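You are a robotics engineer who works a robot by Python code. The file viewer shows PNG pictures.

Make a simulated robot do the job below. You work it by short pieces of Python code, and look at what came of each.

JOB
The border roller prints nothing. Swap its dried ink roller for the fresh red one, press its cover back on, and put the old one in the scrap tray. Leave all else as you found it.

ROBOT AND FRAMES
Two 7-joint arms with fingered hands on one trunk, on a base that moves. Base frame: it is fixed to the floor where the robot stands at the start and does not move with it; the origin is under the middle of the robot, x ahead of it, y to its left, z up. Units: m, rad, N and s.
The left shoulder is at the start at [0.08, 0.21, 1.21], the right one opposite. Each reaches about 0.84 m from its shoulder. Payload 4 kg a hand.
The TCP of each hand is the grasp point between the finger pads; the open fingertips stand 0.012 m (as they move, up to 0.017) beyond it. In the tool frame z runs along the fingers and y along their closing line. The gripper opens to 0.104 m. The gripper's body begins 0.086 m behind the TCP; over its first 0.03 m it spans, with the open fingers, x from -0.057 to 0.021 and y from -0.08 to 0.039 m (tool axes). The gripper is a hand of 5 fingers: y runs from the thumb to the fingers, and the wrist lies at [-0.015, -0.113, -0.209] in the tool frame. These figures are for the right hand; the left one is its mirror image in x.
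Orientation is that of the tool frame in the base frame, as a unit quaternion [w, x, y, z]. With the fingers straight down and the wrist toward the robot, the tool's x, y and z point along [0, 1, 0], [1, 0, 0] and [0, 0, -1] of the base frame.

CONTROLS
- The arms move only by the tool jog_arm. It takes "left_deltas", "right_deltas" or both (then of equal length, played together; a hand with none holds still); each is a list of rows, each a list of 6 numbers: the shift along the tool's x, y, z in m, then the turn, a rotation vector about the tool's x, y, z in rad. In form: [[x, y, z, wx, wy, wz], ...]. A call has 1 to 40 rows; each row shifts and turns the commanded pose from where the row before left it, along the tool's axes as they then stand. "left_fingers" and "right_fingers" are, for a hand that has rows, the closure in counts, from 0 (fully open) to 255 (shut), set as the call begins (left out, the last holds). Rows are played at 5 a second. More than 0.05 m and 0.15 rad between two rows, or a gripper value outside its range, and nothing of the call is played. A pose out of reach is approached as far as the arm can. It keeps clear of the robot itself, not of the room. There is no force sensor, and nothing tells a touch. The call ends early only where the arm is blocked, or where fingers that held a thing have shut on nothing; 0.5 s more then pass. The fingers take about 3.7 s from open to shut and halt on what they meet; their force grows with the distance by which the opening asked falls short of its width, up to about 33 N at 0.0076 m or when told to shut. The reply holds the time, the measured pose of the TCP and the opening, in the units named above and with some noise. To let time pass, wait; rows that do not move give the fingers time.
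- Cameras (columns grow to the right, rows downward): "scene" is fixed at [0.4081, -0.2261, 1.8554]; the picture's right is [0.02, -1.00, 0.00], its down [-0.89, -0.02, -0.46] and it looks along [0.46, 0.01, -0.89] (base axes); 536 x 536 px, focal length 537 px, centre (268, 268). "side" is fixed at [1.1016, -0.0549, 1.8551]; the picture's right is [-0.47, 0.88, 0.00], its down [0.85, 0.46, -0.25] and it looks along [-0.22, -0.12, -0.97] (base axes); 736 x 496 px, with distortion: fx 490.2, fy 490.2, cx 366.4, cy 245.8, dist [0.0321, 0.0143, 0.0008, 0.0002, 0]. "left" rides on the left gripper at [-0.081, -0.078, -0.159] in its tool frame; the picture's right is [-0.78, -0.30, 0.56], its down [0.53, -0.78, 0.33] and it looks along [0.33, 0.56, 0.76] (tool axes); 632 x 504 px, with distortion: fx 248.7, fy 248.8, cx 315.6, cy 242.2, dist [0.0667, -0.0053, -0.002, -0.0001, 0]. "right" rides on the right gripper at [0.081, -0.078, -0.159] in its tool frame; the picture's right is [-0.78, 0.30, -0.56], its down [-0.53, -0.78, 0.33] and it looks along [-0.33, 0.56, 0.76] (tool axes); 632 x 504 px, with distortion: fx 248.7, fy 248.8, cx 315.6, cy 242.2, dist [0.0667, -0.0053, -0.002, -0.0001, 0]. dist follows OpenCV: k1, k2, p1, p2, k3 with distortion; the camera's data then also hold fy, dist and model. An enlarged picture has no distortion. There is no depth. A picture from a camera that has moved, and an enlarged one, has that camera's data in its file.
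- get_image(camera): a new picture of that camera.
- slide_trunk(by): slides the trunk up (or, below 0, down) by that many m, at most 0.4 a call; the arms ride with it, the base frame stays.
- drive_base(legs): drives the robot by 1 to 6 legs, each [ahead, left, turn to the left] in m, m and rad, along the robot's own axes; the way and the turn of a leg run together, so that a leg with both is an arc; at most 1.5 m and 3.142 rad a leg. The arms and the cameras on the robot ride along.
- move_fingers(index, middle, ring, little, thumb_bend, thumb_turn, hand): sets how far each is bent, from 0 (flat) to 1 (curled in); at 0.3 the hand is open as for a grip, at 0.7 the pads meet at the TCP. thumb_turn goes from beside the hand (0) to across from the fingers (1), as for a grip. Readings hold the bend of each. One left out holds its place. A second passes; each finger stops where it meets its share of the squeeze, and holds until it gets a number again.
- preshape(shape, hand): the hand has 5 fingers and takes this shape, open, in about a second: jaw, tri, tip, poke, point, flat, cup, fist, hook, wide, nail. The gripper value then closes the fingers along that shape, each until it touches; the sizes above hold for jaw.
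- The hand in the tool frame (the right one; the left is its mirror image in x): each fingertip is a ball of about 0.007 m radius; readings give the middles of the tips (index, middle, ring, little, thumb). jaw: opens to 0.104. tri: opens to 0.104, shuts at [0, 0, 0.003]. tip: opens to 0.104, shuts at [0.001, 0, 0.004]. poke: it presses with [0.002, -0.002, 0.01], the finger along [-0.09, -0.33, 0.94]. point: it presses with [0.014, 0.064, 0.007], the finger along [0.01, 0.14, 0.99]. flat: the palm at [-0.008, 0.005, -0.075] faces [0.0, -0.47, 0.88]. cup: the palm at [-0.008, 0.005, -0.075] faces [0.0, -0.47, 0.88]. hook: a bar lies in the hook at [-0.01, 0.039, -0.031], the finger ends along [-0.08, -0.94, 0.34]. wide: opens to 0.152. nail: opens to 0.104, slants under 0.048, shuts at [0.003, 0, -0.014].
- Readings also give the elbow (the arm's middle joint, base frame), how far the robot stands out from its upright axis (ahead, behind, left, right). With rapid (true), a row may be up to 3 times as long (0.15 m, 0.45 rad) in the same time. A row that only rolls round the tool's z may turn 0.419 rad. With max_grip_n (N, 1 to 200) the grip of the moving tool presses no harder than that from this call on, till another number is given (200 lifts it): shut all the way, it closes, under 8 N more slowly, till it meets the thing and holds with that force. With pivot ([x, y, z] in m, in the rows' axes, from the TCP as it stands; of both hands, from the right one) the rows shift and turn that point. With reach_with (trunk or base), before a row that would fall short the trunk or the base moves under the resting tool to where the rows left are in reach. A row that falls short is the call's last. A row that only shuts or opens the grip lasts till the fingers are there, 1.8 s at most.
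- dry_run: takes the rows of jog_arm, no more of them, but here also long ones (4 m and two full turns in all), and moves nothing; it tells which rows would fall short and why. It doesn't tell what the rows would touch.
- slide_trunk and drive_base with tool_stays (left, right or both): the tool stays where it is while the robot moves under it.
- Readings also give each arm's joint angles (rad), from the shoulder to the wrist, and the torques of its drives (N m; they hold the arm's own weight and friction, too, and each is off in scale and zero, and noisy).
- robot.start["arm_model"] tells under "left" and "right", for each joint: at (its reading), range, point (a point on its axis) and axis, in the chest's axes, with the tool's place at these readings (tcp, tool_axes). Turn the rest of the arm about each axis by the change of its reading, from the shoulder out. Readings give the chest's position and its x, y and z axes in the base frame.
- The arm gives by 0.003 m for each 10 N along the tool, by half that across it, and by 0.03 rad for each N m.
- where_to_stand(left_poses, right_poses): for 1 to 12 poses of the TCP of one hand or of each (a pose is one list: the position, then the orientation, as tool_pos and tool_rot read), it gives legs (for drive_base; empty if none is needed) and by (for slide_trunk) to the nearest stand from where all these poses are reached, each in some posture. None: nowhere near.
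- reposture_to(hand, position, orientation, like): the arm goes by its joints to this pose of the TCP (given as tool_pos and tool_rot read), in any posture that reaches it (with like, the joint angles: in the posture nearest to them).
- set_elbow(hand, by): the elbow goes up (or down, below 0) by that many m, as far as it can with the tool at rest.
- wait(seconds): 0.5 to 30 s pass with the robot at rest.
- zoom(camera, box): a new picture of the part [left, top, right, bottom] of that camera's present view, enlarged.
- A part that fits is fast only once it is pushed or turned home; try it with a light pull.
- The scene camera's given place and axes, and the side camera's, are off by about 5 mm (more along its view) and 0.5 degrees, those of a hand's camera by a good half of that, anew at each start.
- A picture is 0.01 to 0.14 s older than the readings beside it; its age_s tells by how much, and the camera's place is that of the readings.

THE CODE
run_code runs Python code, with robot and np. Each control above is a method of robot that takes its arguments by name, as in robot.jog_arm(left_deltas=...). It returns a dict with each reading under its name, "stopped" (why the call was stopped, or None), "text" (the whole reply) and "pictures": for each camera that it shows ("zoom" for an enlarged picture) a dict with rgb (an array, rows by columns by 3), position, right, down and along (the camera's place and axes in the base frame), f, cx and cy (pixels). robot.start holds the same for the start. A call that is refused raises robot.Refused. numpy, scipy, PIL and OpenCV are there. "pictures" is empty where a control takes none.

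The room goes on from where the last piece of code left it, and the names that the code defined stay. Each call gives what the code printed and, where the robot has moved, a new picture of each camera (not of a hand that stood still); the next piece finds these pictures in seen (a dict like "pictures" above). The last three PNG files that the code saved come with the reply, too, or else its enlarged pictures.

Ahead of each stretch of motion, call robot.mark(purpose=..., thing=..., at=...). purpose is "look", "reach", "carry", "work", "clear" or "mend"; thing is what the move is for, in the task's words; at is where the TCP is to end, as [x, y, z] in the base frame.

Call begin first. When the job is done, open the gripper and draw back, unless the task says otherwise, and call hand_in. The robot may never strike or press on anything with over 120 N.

Request:
begin()

```text
The code runs in /workdir/runs/start0.
t: 0.0
left_tool_pos: [0.4716, -0.072, 1.0427]
left_tool_rot: [-0.001, 0.707, 0.707, 0.0]
left_gripper_width: 0.1038
left_shape: jaw
left_bend: [0.3, 0.3, 0.3, 0.3, 0.3, 0.97]
left_fingertips: [[-0.0063, 0.0583, 0.0033], [0.0108, 0.0586, 0.0042], [0.0277, 0.0595, -0.0002], [0.0431, 0.0562, -0.0189], [0.0, -0.0592, 0.0018]]
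left_joint angles: [-0.653, 0.878, -0.157, 1.621, -0.351, -1.988, 0.557]
left_joint torques: [-0.55, 14.32, 0.14, 1.91, -0.16, 0.66, 0.09]
left_elbow: [0.2548, 0.0783, 1.0027]
right_tool_pos: [0.3741, -0.3986, 0.9985]
right_tool_rot: [-0.002, 0.707, 0.707, -0.001]
right_gripper_width: 0.1039
right_shape: jaw
right_bend: [0.3, 0.3, 0.3, 0.3, 0.3, 0.97]
right_fingertips: [[0.0064, 0.0573, 0.003], [-0.0101, 0.059, 0.0031], [-0.0276, 0.0587, 0.0001], [-0.0433, 0.0572, -0.0194], [0.0004, -0.0591, 0.0021]]
right_joint angles: [1.084, 0.546, -0.274, 2.079, 0.665, -2.007, -0.339]
right_joint torques: [-0.09, 8.45, 0.91, 2.94, 0.35, 0.79, 0.1]
right_elbow: [0.1399, -0.3342, 0.9429]
trunk travel left (down, up): [-0.585, 0.255]
robot x, y, heading: [0.0044, -0.0004, 0.006]
stands out: [0.547, 0.27, 0.299, 0.461]
chest position: [0.0023, -0.002, 1.2109]
chest axes: [[1.0, 0.0, -0.0021], [0.0, 1.0, 0.0014], [0.0021, -0.0014, 1.0]]
at 0 s; pictures: scene, right, left, side
```

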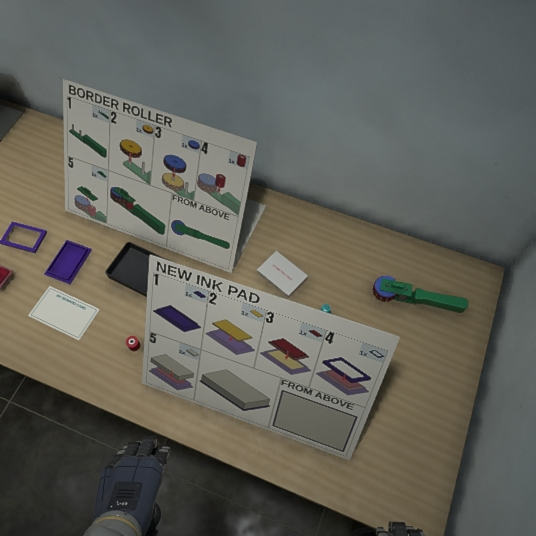

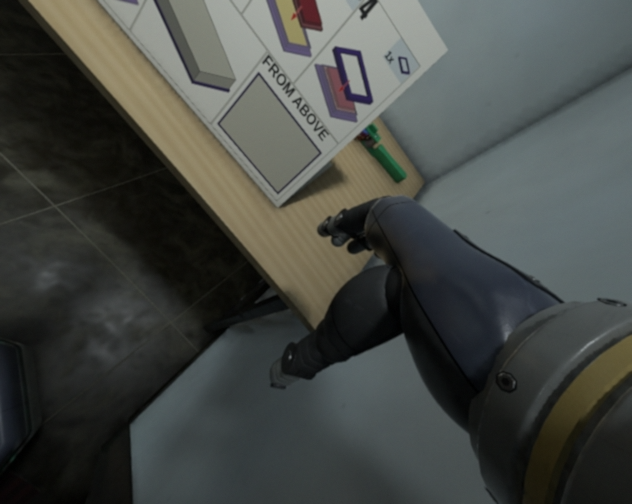

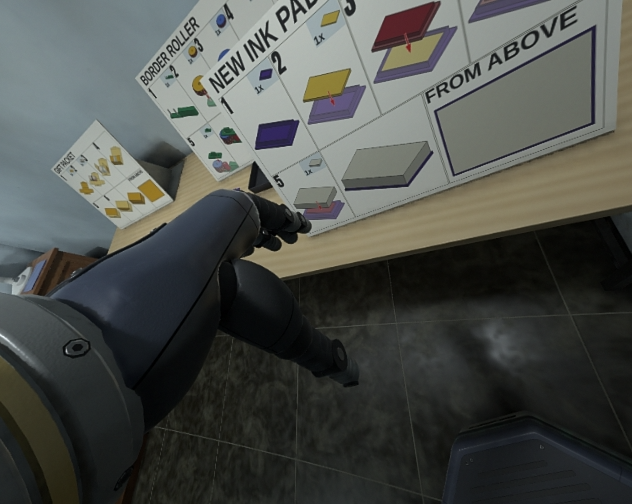

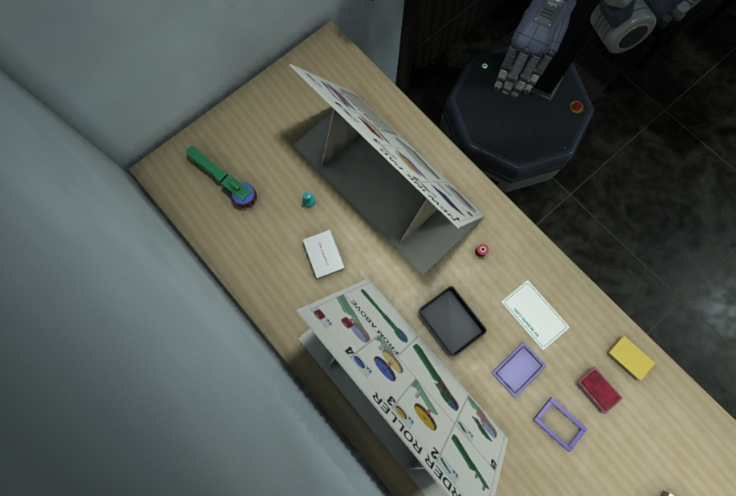

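```python
from PIL import Image
import json
def sv(p,name):
    Image.fromarray(np.asarray(p['rgb']).astype(np.uint8)).save(name)
z1=robot.zoom(camera='scene',box=[55,70,265,280]); sv(z1['pictures']['zoom'],'a.png')
z2=robot.zoom(camera='scene',box=[365,240,475,350]); sv(z2['pictures']['zoom'],'b.png')
z3=robot.zoom(camera='side',box=[170,130,280,225]); sv(z3['pictures']['zoom'],'c.png')
print(z3['text'])
print({k:(v if k!='rgb' else v.shape) for k,v in z3['pictures']['zoom'].items()})
print(robot.start.keys())
print(robot.start['arm_model'])
```

```text
5.27 times; it has an f, cx and cy of its own
{'position': array([ 1.1016, -0.0549,  1.8551]), 'right': array([-0.4705,  0.8824,  0.    ]), 'down': array([ 0.8537,  0.4552, -0.2529]), 'along': array([-0.2232, -0.119 , -0.9675]), 'f': 2581.8, 'cx': 1109.3, 'cy': 608.4, 'age_s': 0.098, 'rgb': (499, 736, 3)}
dict_keys(['stopped', 'text', 't', 'left_tool_pos', 'left_tool_rot', 'left_gripper_width', 'left_shape', 'left_bend', 'left_fingertips', 'left_joint angles', 'left_joint torques', 'left_elbow', 'right_tool_pos', 'right_tool_rot', 'right_gripper_width', 'right_shape', 'right_bend', 'right_fingertips', 'right_joint angles', 'right_joint torques', 'right_elbow', 'trunk travel left (down, up)', 'robot x, y, heading', 'stands out', 'chest position', 'chest axes', 'pictures', 'arm_model'])
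{'left': {'at': [-0.65328, 0.87808, -0.15691, 1.62124, -0.34994, -1.98845, 0.55728], 'range': [[-1.8675, 1.8675], [-1.15192, 2.16421], [-2.56563, 2.56563], [0.03491, 2.56563], [-2.86234, 2.86234], [-2.00713, 2.00713], [-3.00197, 3.00197]], 'point': [[0.0773, 0.2118, 0.07], [0.0774, 0.2117, 0.0], [0.1326, 0.1696, -0.0573], [0.2531, 0.0813, -0.2063], [0.2762, 0.0449, -0.1182], [0.3523, -0.0534, 0.0435], [0.3946, -0.0535, -0.0123]], 'axis': [[-0.0021, 0.0014, 1.0], [-0.6077, -0.7941, -0.0001], [-0.6124, 0.4685, 0.6367], [-0.6792, -0.724, -0.1206], [-0.373, 0.482, -0.7928], [-0.4214, -0.8493, -0.3181], [-0.6043, 0.0014, 0.7968]], 'slides': [False, False, False, False, False, False, False], 'tcp': [0.4665, -0.0688, -0.1653], 'tool_axes': [[0.0, 1.0, -0.0017], [1.0, 0.0, 0.0031], [0.0031, -0.0017, -1.0]]}, 'right': {'at': [1.08333, 0.54629, -0.27437, 2.07834, 0.66497, -2.00678, -0.33894], 'range': [[-1.8675, 1.8675], [-1.15192, 2.16421], [-2.56563, 2.56563], [0.03491, 2.56563], [-2.86234, 2.86234], [-2.00713, 2.00713], [-3.00197, 3.00197]], 'point': [[0.0773, -0.2082, 0.0706], [0.0774, -0.2083, 0.0006], [0.0995, -0.2497, -0.0762], [0.1385, -0.3344, -0.2655], [0.169, -0.3493, -0.1735], [0.2559, -0.4104, 0.0007], [0.2982, -0.4106, -0.0551]], 'axis': [[0.0021, -0.0014, -1.0], [-0.8835, -0.4684, -0.0012], [0.2452, -0.4603, -0.8533], [-0.7423, -0.6552, 0.1402], [0.4258, -0.2999, 0.8537], [-0.265, -0.9434, -0.1992], [0.6043, -0.0016, -0.7968]], 'slides': [False, False, False, False, False, False, False], 'tcp': [0.37, -0.3958, -0.2082], 'tool_axes': [[0.0002, 1.0, -0.0018], [1.0, -0.0002, 0.0031], [0.0031, -0.0018, -1.0]]}}
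at 0 s; pictures: a.png, b.png, c.png
```

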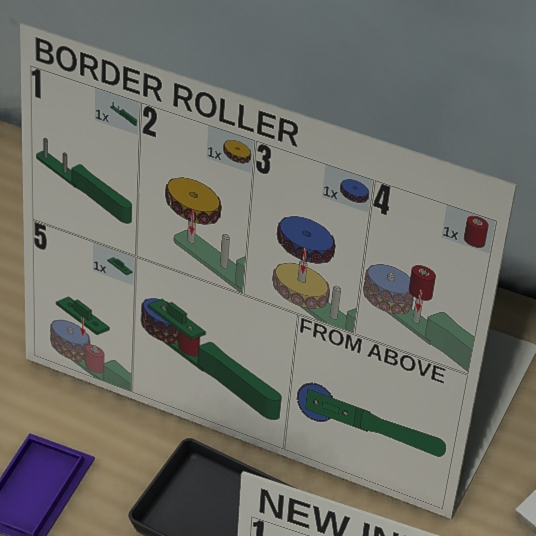

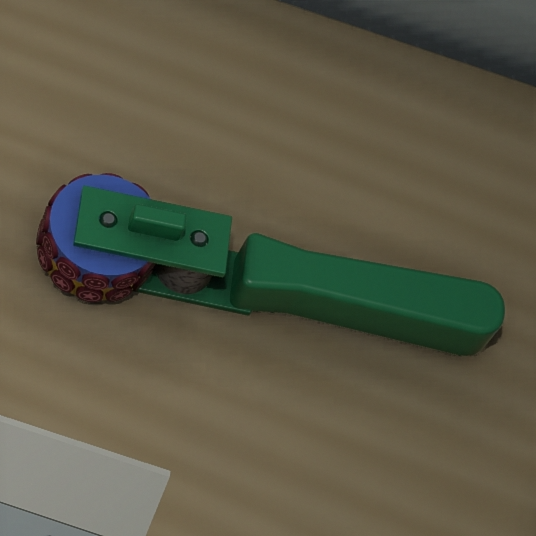

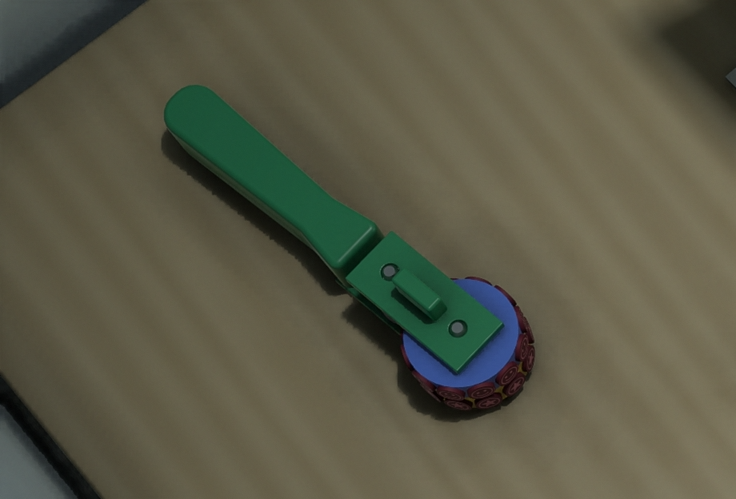

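```python
def zm(cam,box,name):
    z=robot.zoom(camera=cam,box=box)['pictures']['zoom']; sv(z,name); return z
zm('scene',[60,150,150,240],'a.png');zm('scene',[170,130,260,220],'b.png');zm('scene',[60,88,150,178],'c.png')
```

```text
at 0 s; pictures: a.png, b.png, c.png
```

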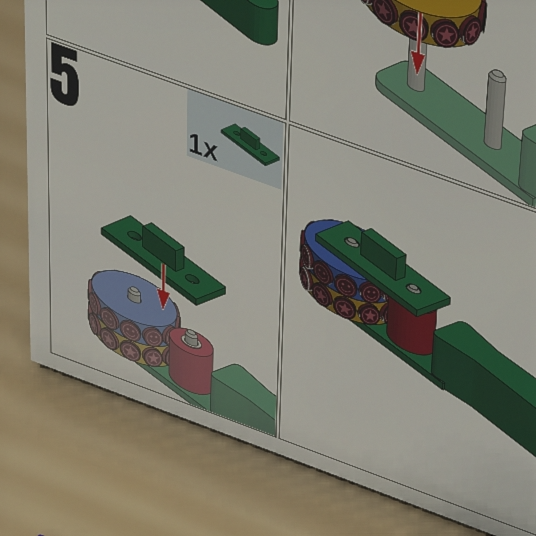

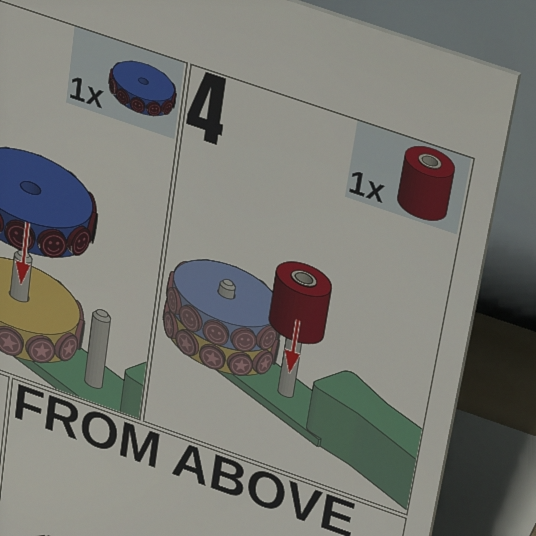

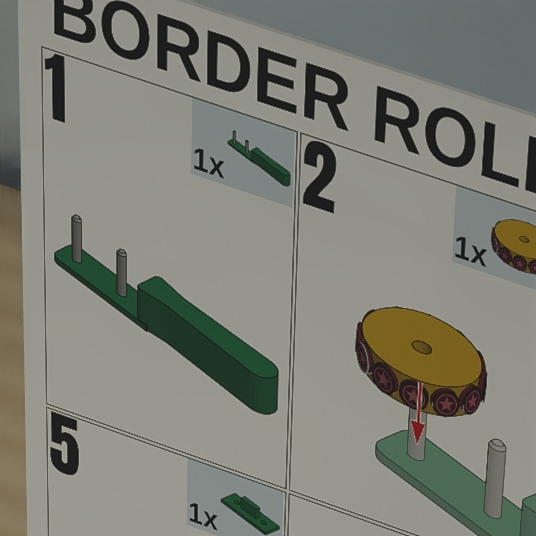

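```python
ZR1=zm('scene',[88,298,178,388],'a.png');ZR2=zm('side',[421,210,544,292],'b.png');ZT=zm('side',[270,170,520,370],'c.png')
```

```text
at 0 s; pictures: a.png, b.png, c.png
```

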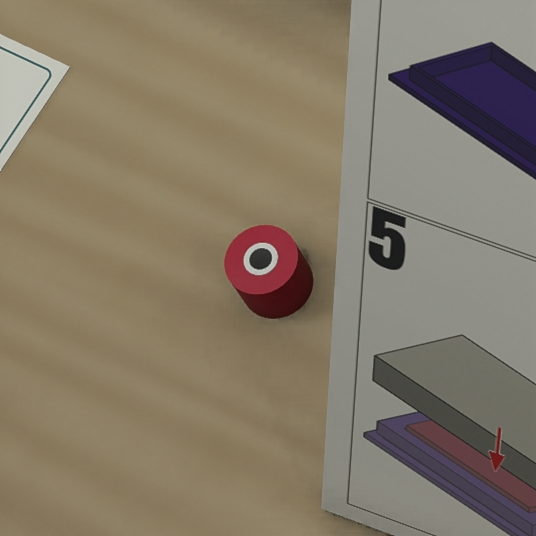

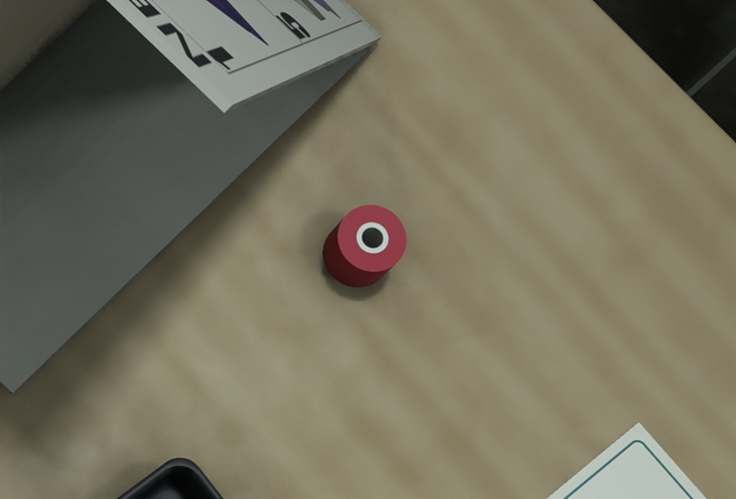

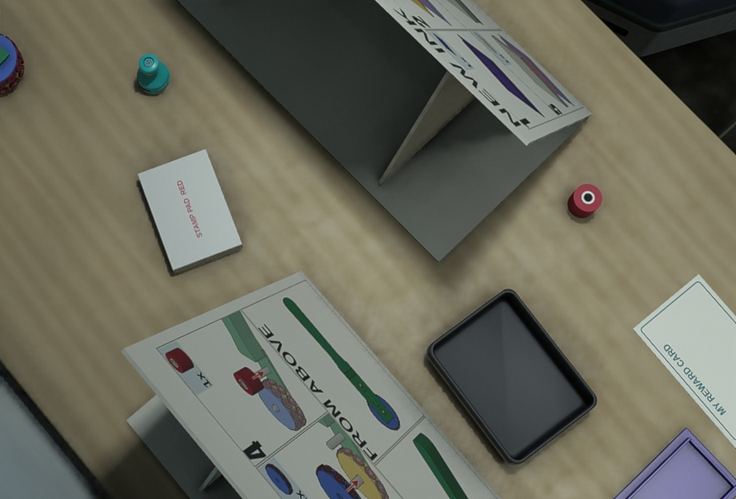

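```python
import cv2
from scipy.spatial.transform import Rotation as Rot
np.set_printoptions(precision=4,suppress=True,linewidth=160)
def Kd(p):
    K=np.array([[p['f'],0,p['cx']],[0,p.get('fy',p['f']),p['cy']],[0,0,1.]])
    d=np.array(p.get('dist',[0,0,0,0,0]),float)
    return K,d
def Rc(p): return np.array([p['right'],p['down'],p['along']],float).T
def ray(p,uv):
    K,d=Kd(p)
    n=cv2.undistortPoints(np.array([[uv]],float),K,d)[0,0]
    v=Rc(p)@np.array([n[0],n[1],1.]); return np.array(p['position'],float),v/np.linalg.norm(v)
def proj(p,X):
    K,d=Kd(p); X=np.atleast_2d(X).astype(float)
    Y=(X-np.array(p['position']))@Rc(p)
    return cv2.projectPoints(Y,np.zeros(3),np.zeros(3),K,d)[0][:,0]
def tri(*obs):
    A=np.zeros((3,3));b=np.zeros(3);rs=[ray(p,uv) for p,uv in obs]
    for o,v in rs:
        M=np.eye(3)-np.outer(v,v);A+=M;b+=M@o
    X=np.linalg.solve(A,b)
    return X,np.array([np.linalg.norm(np.cross(X-o,v)) for o,v in rs])
def onz(p,uv,z):
    o,v=ray(p,uv); return o+v*(z-o[2])/v[2]
S=robot.start['pictures']; sc=S['scene']; sd=S['side']
print({k:v for k,v in sd.items() if k!='rgb'})
print({k:v for k,v in sc.items() if k!='rgb'})
A=z2['pictures']['zoom'];B=z3['pictures']['zoom']
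for n,a,b in [('pin wheel',(108,219),(457.5,328)),('pin ink',(199.5,238),(389.5,271)),('cov c1',(83,186),(459,372)),('cov c2',(75,243),(503,324)),('cov c3',(232,216),(346,277)),('cov c4',(225,274),(391,231))]:
    print(n,*tri((A,a),(B,b)))
print('red',*tri((ZR1,(260.5,259)),(ZR2,(372.5,237.5))))
for n,a,b in [('sign1 TL',(149,256),(458,227)),('sign1 TR',(399,337),(290,65)),('sign1 BL',(142,384),(484,215)),('sign2 TR',(256,142),(297,311)),('sign2 BR',(233,272),(371,279)),('table far right',(503,266),(129,168))]:
    print(n,*tri((sc,a),(sd,b)))
```

```text
{'position': array([ 1.1016, -0.0549,  1.8551]), 'right': array([-0.4705,  0.8824,  0.    ]), 'down': array([ 0.8537,  0.4552, -0.2529]), 'along': array([-0.2232, -0.119 , -0.9675]), 'f': 490.2, 'cx': 366.4, 'cy': 245.8, 'fy': 490.2, 'dist': array([0.0321, 0.0143, 0.0008, 0.0002, 0.    ]), 'model': 'radial', 'age_s': 0.098}
{'position': array([ 0.4081, -0.2261,  1.8554]), 'right': array([ 0.0215, -0.9998,  0.    ]), 'down': array([-0.8875, -0.0191, -0.4604]), 'along': array([ 0.4603,  0.0099, -0.8877]), 'f': 536.6, 'cx': 268.0, 'cy': 268.0, 'age_s': 0.083}
pin wheel [ 0.8921 -0.465   0.8595] [0.0041 0.0041]
pin ink [ 0.8841 -0.5028  0.8596] [0.0041 0.0041]
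cov c1 [ 0.9079 -0.4554  0.8582] [0.0036 0.0036]
cov c2 [ 0.8814 -0.4504  0.8575] [0.0039 0.0039]
cov c3 [ 0.8947 -0.5174  0.8594] [0.0039 0.0039]
cov c4 [ 0.8684 -0.5123  0.8581] [0.0041 0.0041]
red [0.76   0.0454 0.8535] [0.0037 0.0037]
sign1 TL [ 0.8249 -0.0278  1.0878] [0.0047 0.0047]
sign1 TR [ 0.6945 -0.4219  1.0876] [0.0039 0.0039]
sign1 BL [0.6818 0.0182 0.8331] [0.0048 0.0048]
sign2 TR [ 1.0677 -0.1926  1.0872] [0.0029 0.0029]
sign2 BR [ 0.9259 -0.139   0.8346] [0.0013 0.0013]
table far right [ 0.9558 -0.7249  0.8343] [0.0052 0.0052]
at 0 s; pictures: none, as the robot has not moved
```

```python
zt=0.83
e1=onz(sd,(335,22),zt);e2=onz(sd,(735,420),zt);print(e1,e2)
f1=onz(sc,(0,364),zt);f2=onz(sc,(376,530),zt);print(f1,f2)
U=(e2-e1);U[2]=0;U/=np.linalg.norm(U);V=np.array([U[1],-U[0],0]);print(U,V,np.degrees(np.arctan2(V[1],V[0])))
U2=f1-f2;print(np.degrees(np.arctan2(-U2[0],U2[1])))
def vu(X): X=np.asarray(X);return np.array([X@V,X@U,X[2]])
for n,p,uv,z in [('front right corner',sd,(331,20),zt),('edge',sd,(735,420),zt),('edge sc',sc,(0,364),zt),('edge sc',sc,(376,530),zt),('far right',sd,(129,168),zt),('far edge',sd,(388,495),zt),('sign1 base back R',sd,(293,146),zt),('sign1 base back L',sd,(423,274),zt),('teal stamp',sd,(309,201),zt),('pad',sd,(323,254),zt),('tray',sd,(452,321),zt),('handle end',sd,(190,150),.855),
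  ('wall floor',S['right'],(225,330),0),('wall floor2',S['right'],(130,425),0),('corner R',S['right'],(314,331),zt),('far corner R',S['right'],(425,184),zt),('wall end',sd,(402,0),0),('wall end',sd,(398,85),0),('red',sd,(483,250),.853),('card',sd,(535,314),zt)]:
    X=onz(p,uv,z);print(n,X,vu(X))
for X in [[ 0.8841,-0.5028,0.8596],[0.8249,-0.0278,1.0878],[0.6945,-0.4219,1.0876],[0.6818,0.0182,0.8331],[1.0677,-0.1926,1.0872],[0.9259,-0.139,0.8346]]: print(vu(X))
zm('right',[100,200,400,500],'a.png');zm('side',[380,0,736,240],'b.png');zm('left',[400,150,632,504],'c.png')
```

```text
[ 0.4037 -0.5138  0.83  ] [0.8367 0.6093 0.83  ]
[0.7155 0.3086 0.83  ] [ 0.4369 -0.411   0.83  ]
[0.3597 0.9331 0.    ] [ 0.9331 -0.3597  0.    ] -21.08235977340405
-21.15858260042046
front right corner [ 0.4034 -0.5251  0.83  ] [ 0.5652 -0.3448  0.83  ]
edge [0.8367 0.6093 0.83  ] [0.5615 0.8695 0.83  ]
edge sc [0.7155 0.3086 0.83  ] [0.5566 0.5453 0.83  ]
edge sc [ 0.4369 -0.411   0.83  ] [ 0.5556 -0.2264  0.83  ]
far right [ 0.956  -0.7339  0.83  ] [ 1.156  -0.3409  0.83  ]
far edge [1.2756 0.0841 0.83  ] [1.16   0.5374 0.83  ]
sign1 base back R [ 0.7363 -0.4392  0.83  ] [ 0.845 -0.145  0.83 ]
sign1 base back L [ 0.8632 -0.0455  0.83  ] [0.8218 0.268  0.83  ]
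teal stamp [ 0.8344 -0.3413  0.83  ] [ 0.9014 -0.0183  0.83  ]
pad [ 0.9251 -0.2548  0.83  ] [0.9549 0.095  0.83  ]
tray [0.9238 0.0515 0.83  ] [0.8434 0.3803 0.83  ]
handle end [ 0.8611 -0.625   0.855 ] [ 1.0283 -0.2734  0.855 ]
wall floor [ 0.4859 -0.5757  0.    ] [ 0.6604 -0.3624  0.    ]
wall floor2 [ 0.1312 -0.4483  0.    ] [ 0.2836 -0.3711  0.    ]
corner R [ 0.3979 -0.5105  0.83  ] [ 0.5549 -0.3332  0.83  ]
far corner R [ 0.929  -0.7212  0.83  ] [ 1.1263 -0.3388  0.83  ]
wall end [-0.4011 -0.6764 -0.    ] [-0.131  -0.7754 -0.    ]
wall end [-0.0151 -0.4977  0.    ] [ 0.1649 -0.4698  0.    ]
red [0.763  0.0426 0.853 ] [0.6966 0.3142 0.853 ]
card [0.8295 0.1966 0.83  ] [0.7032 0.4818 0.83  ]
[ 1.0058 -0.1511  0.8596]
[0.7797 0.2708 1.0878]
[ 0.7998 -0.1438  1.0876]
[0.6296 0.2622 0.8331]
[1.0655 0.2044 1.0872]
[0.9139 0.2034 0.8346]
at 0 s; pictures: a.png, b.png, c.png
```

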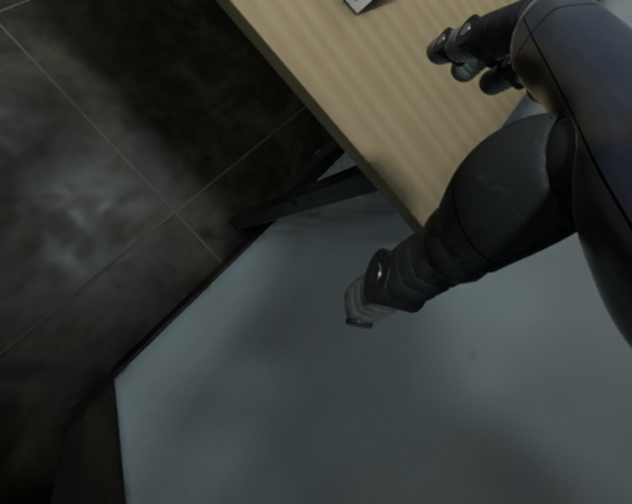

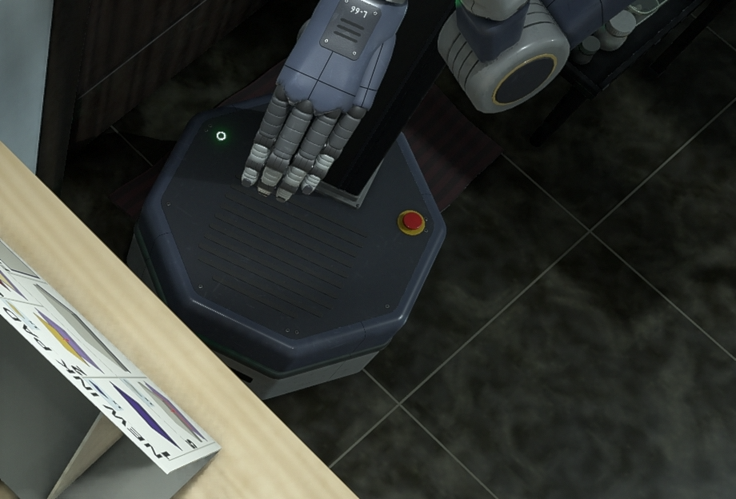

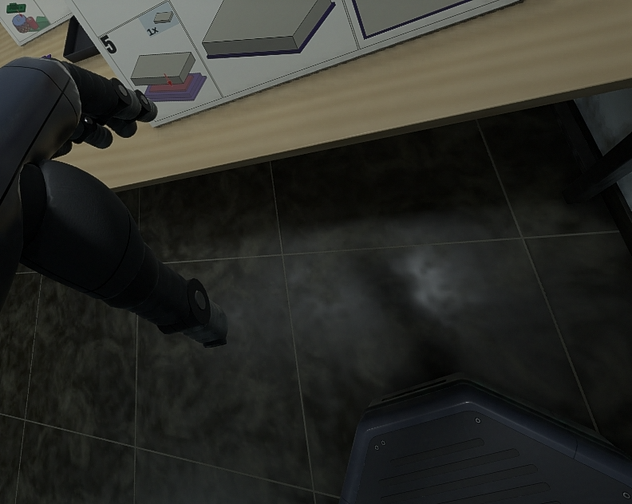

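```python
def crop(p,box,s,name,grid=20,pts=None):
    im=np.asarray(p['rgb']).astype(np.uint8)
    l,t,r,b=box
    c=cv2.resize(im[t:b,l:r],None,fx=s,fy=s,interpolation=cv2.INTER_CUBIC)
    c=np.clip(255*(c/255.)**0.7,0,255).astype(np.uint8).copy()
    for x in range((l//grid+1)*grid,r,grid):
        X=int((x-l+.5)*s);cv2.line(c,(X,0),(X,8),(255,255,0),1);cv2.putText(c,str(x),(X-12,20),0,.4,(255,255,0),1)
    for y in range((t//grid+1)*grid,b,grid):
        Y=int((y-t+.5)*s);cv2.line(c,(0,Y),(8,Y),(255,255,0),1);cv2.putText(c,str(y),(10,Y+4),0,.4,(255,255,0),1)
    if pts is not None:
        for q in pts: cv2.circle(c,(int(round((q[0]-l+.5)*s)),int(round((q[1]-t+.5)*s))),1,(255,255,0),-1)
    Image.fromarray(c).save(name)
crop(A,[20,160,280,330],4,'a.png');crop(B,[320,200,550,425],4,'b.png')
r=robot.dry_run(left_deltas=[[0,0.05,-0.1,0,0,0]]);print(r)
print(robot.where_to_stand(left_poses=[[0.888,-0.484,0.865,0,0.777,0.629,0]]))
ZB=robot.zoom(camera='side',box=[380,0,736,240])['pictures']['zoom'];ZL=robot.zoom(camera='left',box=[400,150,632,504])['pictures']['zoom']
for z in (0.2,0.25,0.3,0.35):
    print(z,[onz(ZB,q,z)[:2] for q in [(358,207),(378,168),(313,190),(143,208),(195,300),(292,345),(405,310),(445,225),(400,135),(190,122)]])
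```

```text
{'stopped': None, 'text': 'every row is in reach\nleft fingertips at the last pose, as now bent (base frame): [[0.578, -0.077, 1.14], [0.579, -0.06, 1.139], [0.58, -0.043, 1.143], [0.577, -0.028, 1.162], [0.461, -0.071, 1.141]]', 'every row is in reach': '', 'left fingertips at the last pose, as now bent (base frame)': [[0.578, -0.077, 1.14], [0.579, -0.06, 1.139], [0.58, -0.043, 1.143], [0.577, -0.028, 1.162], [0.461, -0.071, 1.141]], 'pictures': {}}
{'stopped': None, 'text': 'legs: [[0.45, -0.15, 0.0], [0.0, 0.0, -0.524]]\nby: 0.0', 'legs': [[0.45, -0.15, 0.0], [0.0, 0.0, -0.524]], 'by': 0.0, 'pictures': {}}
0.2 [array([-0.1061,  0.0847]), array([-0.1971,  0.086 ]), array([-0.0997, -0.0007]), array([ 0.0783, -0.2567]), array([ 0.1987, -0.0973]), array([0.1969, 0.0875]), array([0.0427, 0.2358]), array([-0.146 ,  0.2365]), array([-0.28  ,  0.0954]), array([-0.1231, -0.2573])]
0.25 [array([-0.0696,  0.0805]), array([-0.1579,  0.0818]), array([-0.0634, -0.0023]), array([ 0.1092, -0.2506]), array([ 0.226 , -0.0961]), array([0.2243, 0.0832]), array([0.0747, 0.2271]), array([-0.1083,  0.2277]), array([-0.2383,  0.0909]), array([-0.0861, -0.2512])]
0.3 [array([-0.0331,  0.0763]), array([-0.1186,  0.0775]), array([-0.0271, -0.0039]), array([ 0.1401, -0.2445]), array([ 0.2532, -0.0948]), array([0.2516, 0.0789]), array([0.1067, 0.2183]), array([-0.0706,  0.2189]), array([-0.1966,  0.0863]), array([-0.0491, -0.2451])]
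0.35 [array([0.0034, 0.072 ]), array([-0.0794,  0.0732]), array([ 0.0092, -0.0056]), array([ 0.171 , -0.2384]), array([ 0.2805, -0.0935]), array([0.2789, 0.0746]), array([0.1387, 0.2095]), array([-0.0329,  0.2101]), array([-0.1548,  0.0818]), array([-0.0121, -0.239 ])]
at 0 s; pictures: scene, side, a.png, b.png
```

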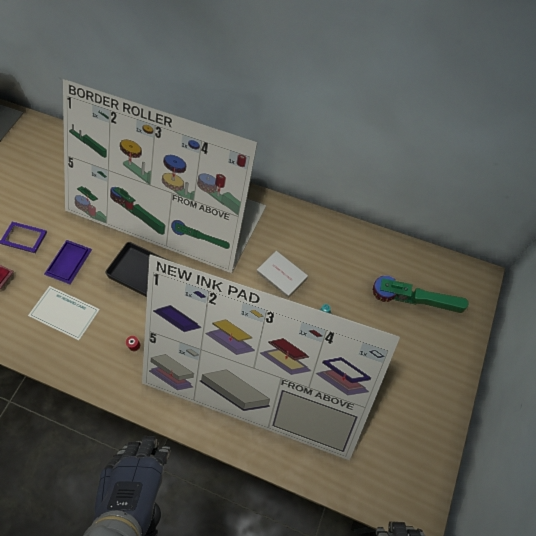

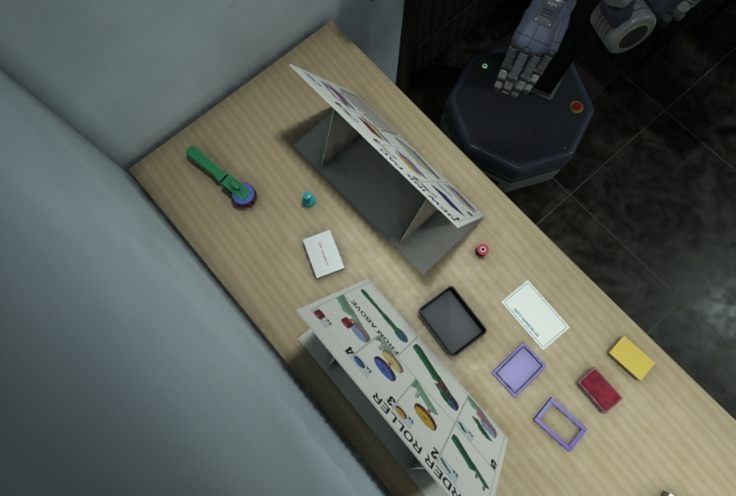

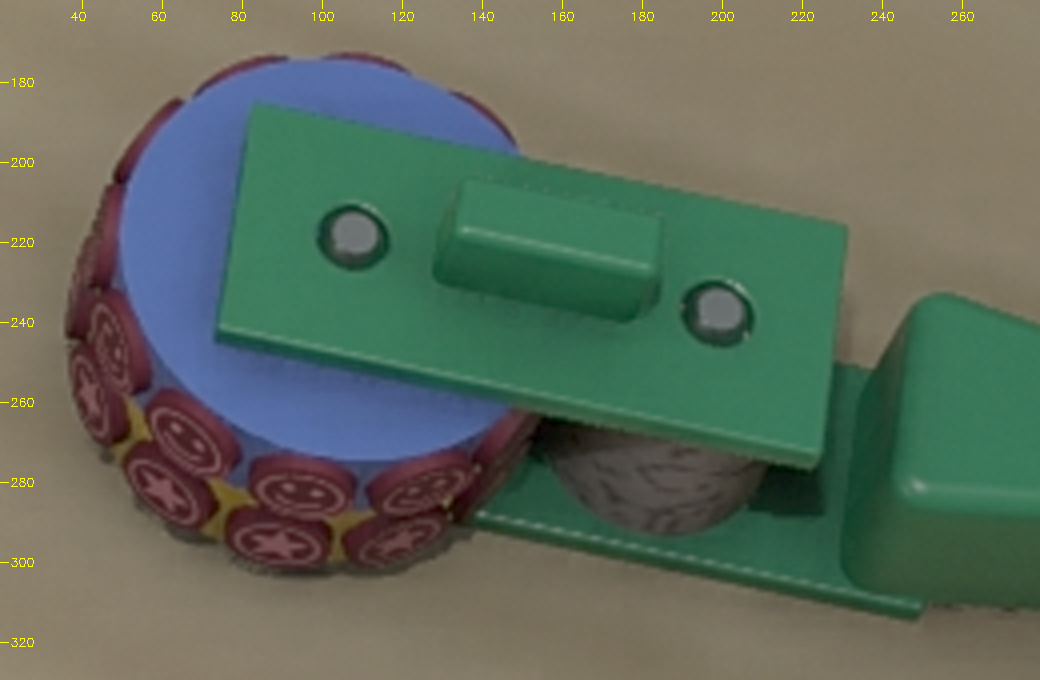

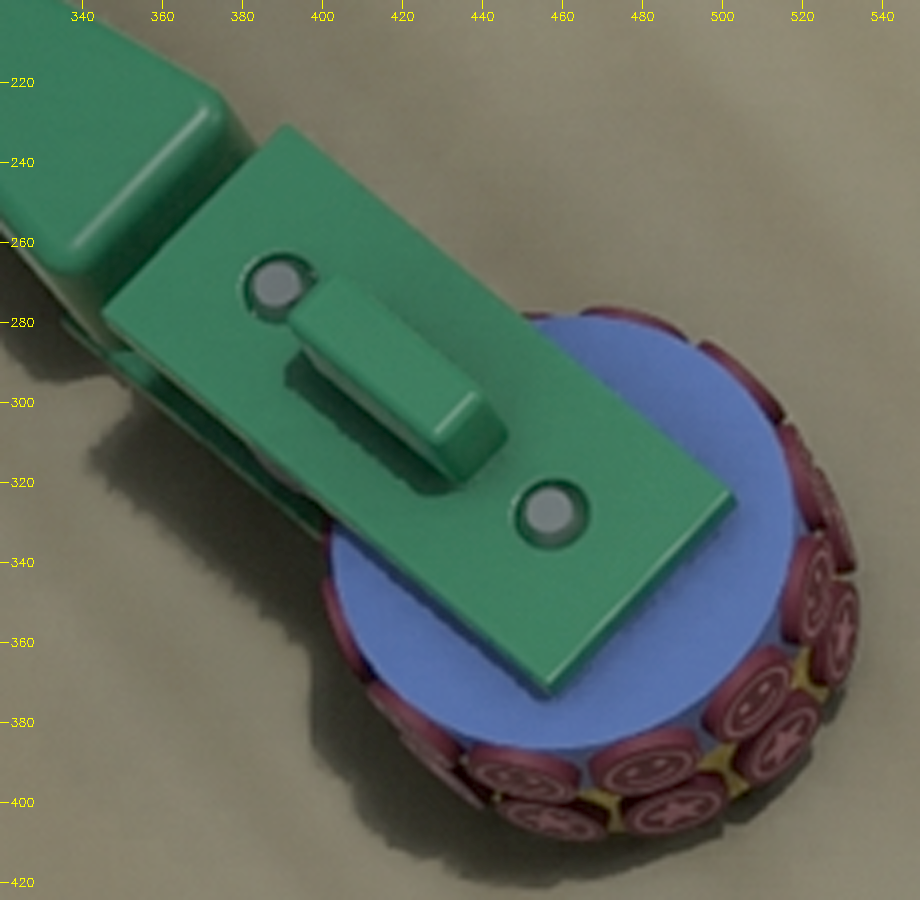

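```python
Pw,_=tri((A,(107.3,218.2)),(B,(456.7,327.4)));Pi,_=tri((A,(198.6,237.5)),(B,(388.7,270.8)))
def shifted(p,X,uv):
    o,v=ray(p,uv);q=dict(p);d=X-o;q['position']=o+(d-v*(d@v));return q
A2=shifted(A,Pw,(107.3,218.2));B2=shifted(B,Pw,(456.7,327.4))
ax=Pw-Pi;print('pin dist',np.linalg.norm(ax));ax[2]=0;ax/=np.linalg.norm(ax);pr=np.array([ax[1],-ax[0],0]);C0=(Pw+Pi)/2
print(C0,ax,np.degrees(np.arctan2(pr[1],pr[0])))
def loc(X): d=X-C0;return np.round(1000*np.array([d@ax,d@pr,d[2]]),1)
for n,a,b in [('c1',(82.5,185),(457,371)),('c2',(73.5,241.5),(502.5,322.5)),('c3',(231,215.5),(345,277.5)),('c4',(224.5,273),(391,230.5)),
 ('ridge top near-left',(132,216),(439,295.5)),('ridge top far-left',(134.5,204),(426,310)),('ridge top far-right',(185.5,214),(391,279)),('ridge top near-right',(184,227),(402,267)),('ridge foot near-left',(127,229),(447,309)),
 ('handle top near-left',(246,281),(374,223)),('handle top far-left',(251,233),(335,266)),('handle end',(502,308),(172,92))]:
    X,e=tri((A2,a),(B2,b));print(n,loc(X),e[0].round(4))
for z in (-0.028,-0.03,-0.032,-0.034): print(z,loc(onz(A2,(249,314),C0[2]+z)),loc(onz(A2,(140,291.5),C0[2]+z)))
Rr,_=tri((ZR1,(260.5,259)),(ZR2,(372.5,237.5)))
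d=(Rr-ZR1['position'])@ZR1['along'];print('red dia',73/ZR1['f']*d,'hole',23/ZR1['f']*d)
d=(Rr-ZR2['position'])@ZR2['along'];print('red dia',68.5/ZR2['f']*d,'hole',21/ZR2['f']*d)
th=np.linspace(0,2*np.pi,40)
def circ(c,r): return np.array(c)+np.c_[r*np.cos(th),r*np.sin(th),0*th]
Z1=shifted(ZR1,Rr,(260.5,259))
crop(ZR1,[200,200,340,340],6,'a.png',pts=proj(Z1,np.r_[circ(Rr,.012),circ(Rr-[0,0,.024],.012),circ(Rr,.0038)]))
```

```text
pin dist 0.038655853215429
[ 0.8882 -0.4837  0.8602] [0.2067 0.9784 0.    ] -11.930483293762213
c1 [31.7 13.6 -1. ] 0.0003
c2 [ 31.8 -13.7  -0.7] 0.0001
c3 [-31.5  13.6  -0.8] 0.0001
c4 [-31.8 -13.6  -1.2] 0.0001
ridge top near-left [11.  -3.8 14.2] 0.0003
ridge top far-left [10.1  3.7 11.2] 0.0005
ridge top far-right [-10.7   3.4  11.4] 0.0001
ridge top near-right [-10.6  -3.2  12.1] 0.0002
ridge foot near-left [10.7 -3.2  0.2] 0.0001
handle top near-left [-42.1 -12.2  -6.8] 0.0001
handle top far-left [-42.3  11.7  -8.9] 0.0
handle end [-147.9   -0.3   -5.9] 0.0006
-0.028 [-49.  -16.7 -28. ] [ -2.4 -16.8 -28. ]
-0.03 [-49.4 -15.7 -30. ] [ -2.7 -15.8 -30. ]
-0.032 [-49.8 -14.7 -32. ] [ -3.  -14.8 -32. ]
-0.034 [-50.1 -13.7 -34. ] [ -3.3 -13.8 -34. ]
red dia 0.0240781814185222 hole 0.007586276337342611
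red dia 0.02397322439969704 hole 0.007349455655381574
at 0 s; pictures: a.png
```

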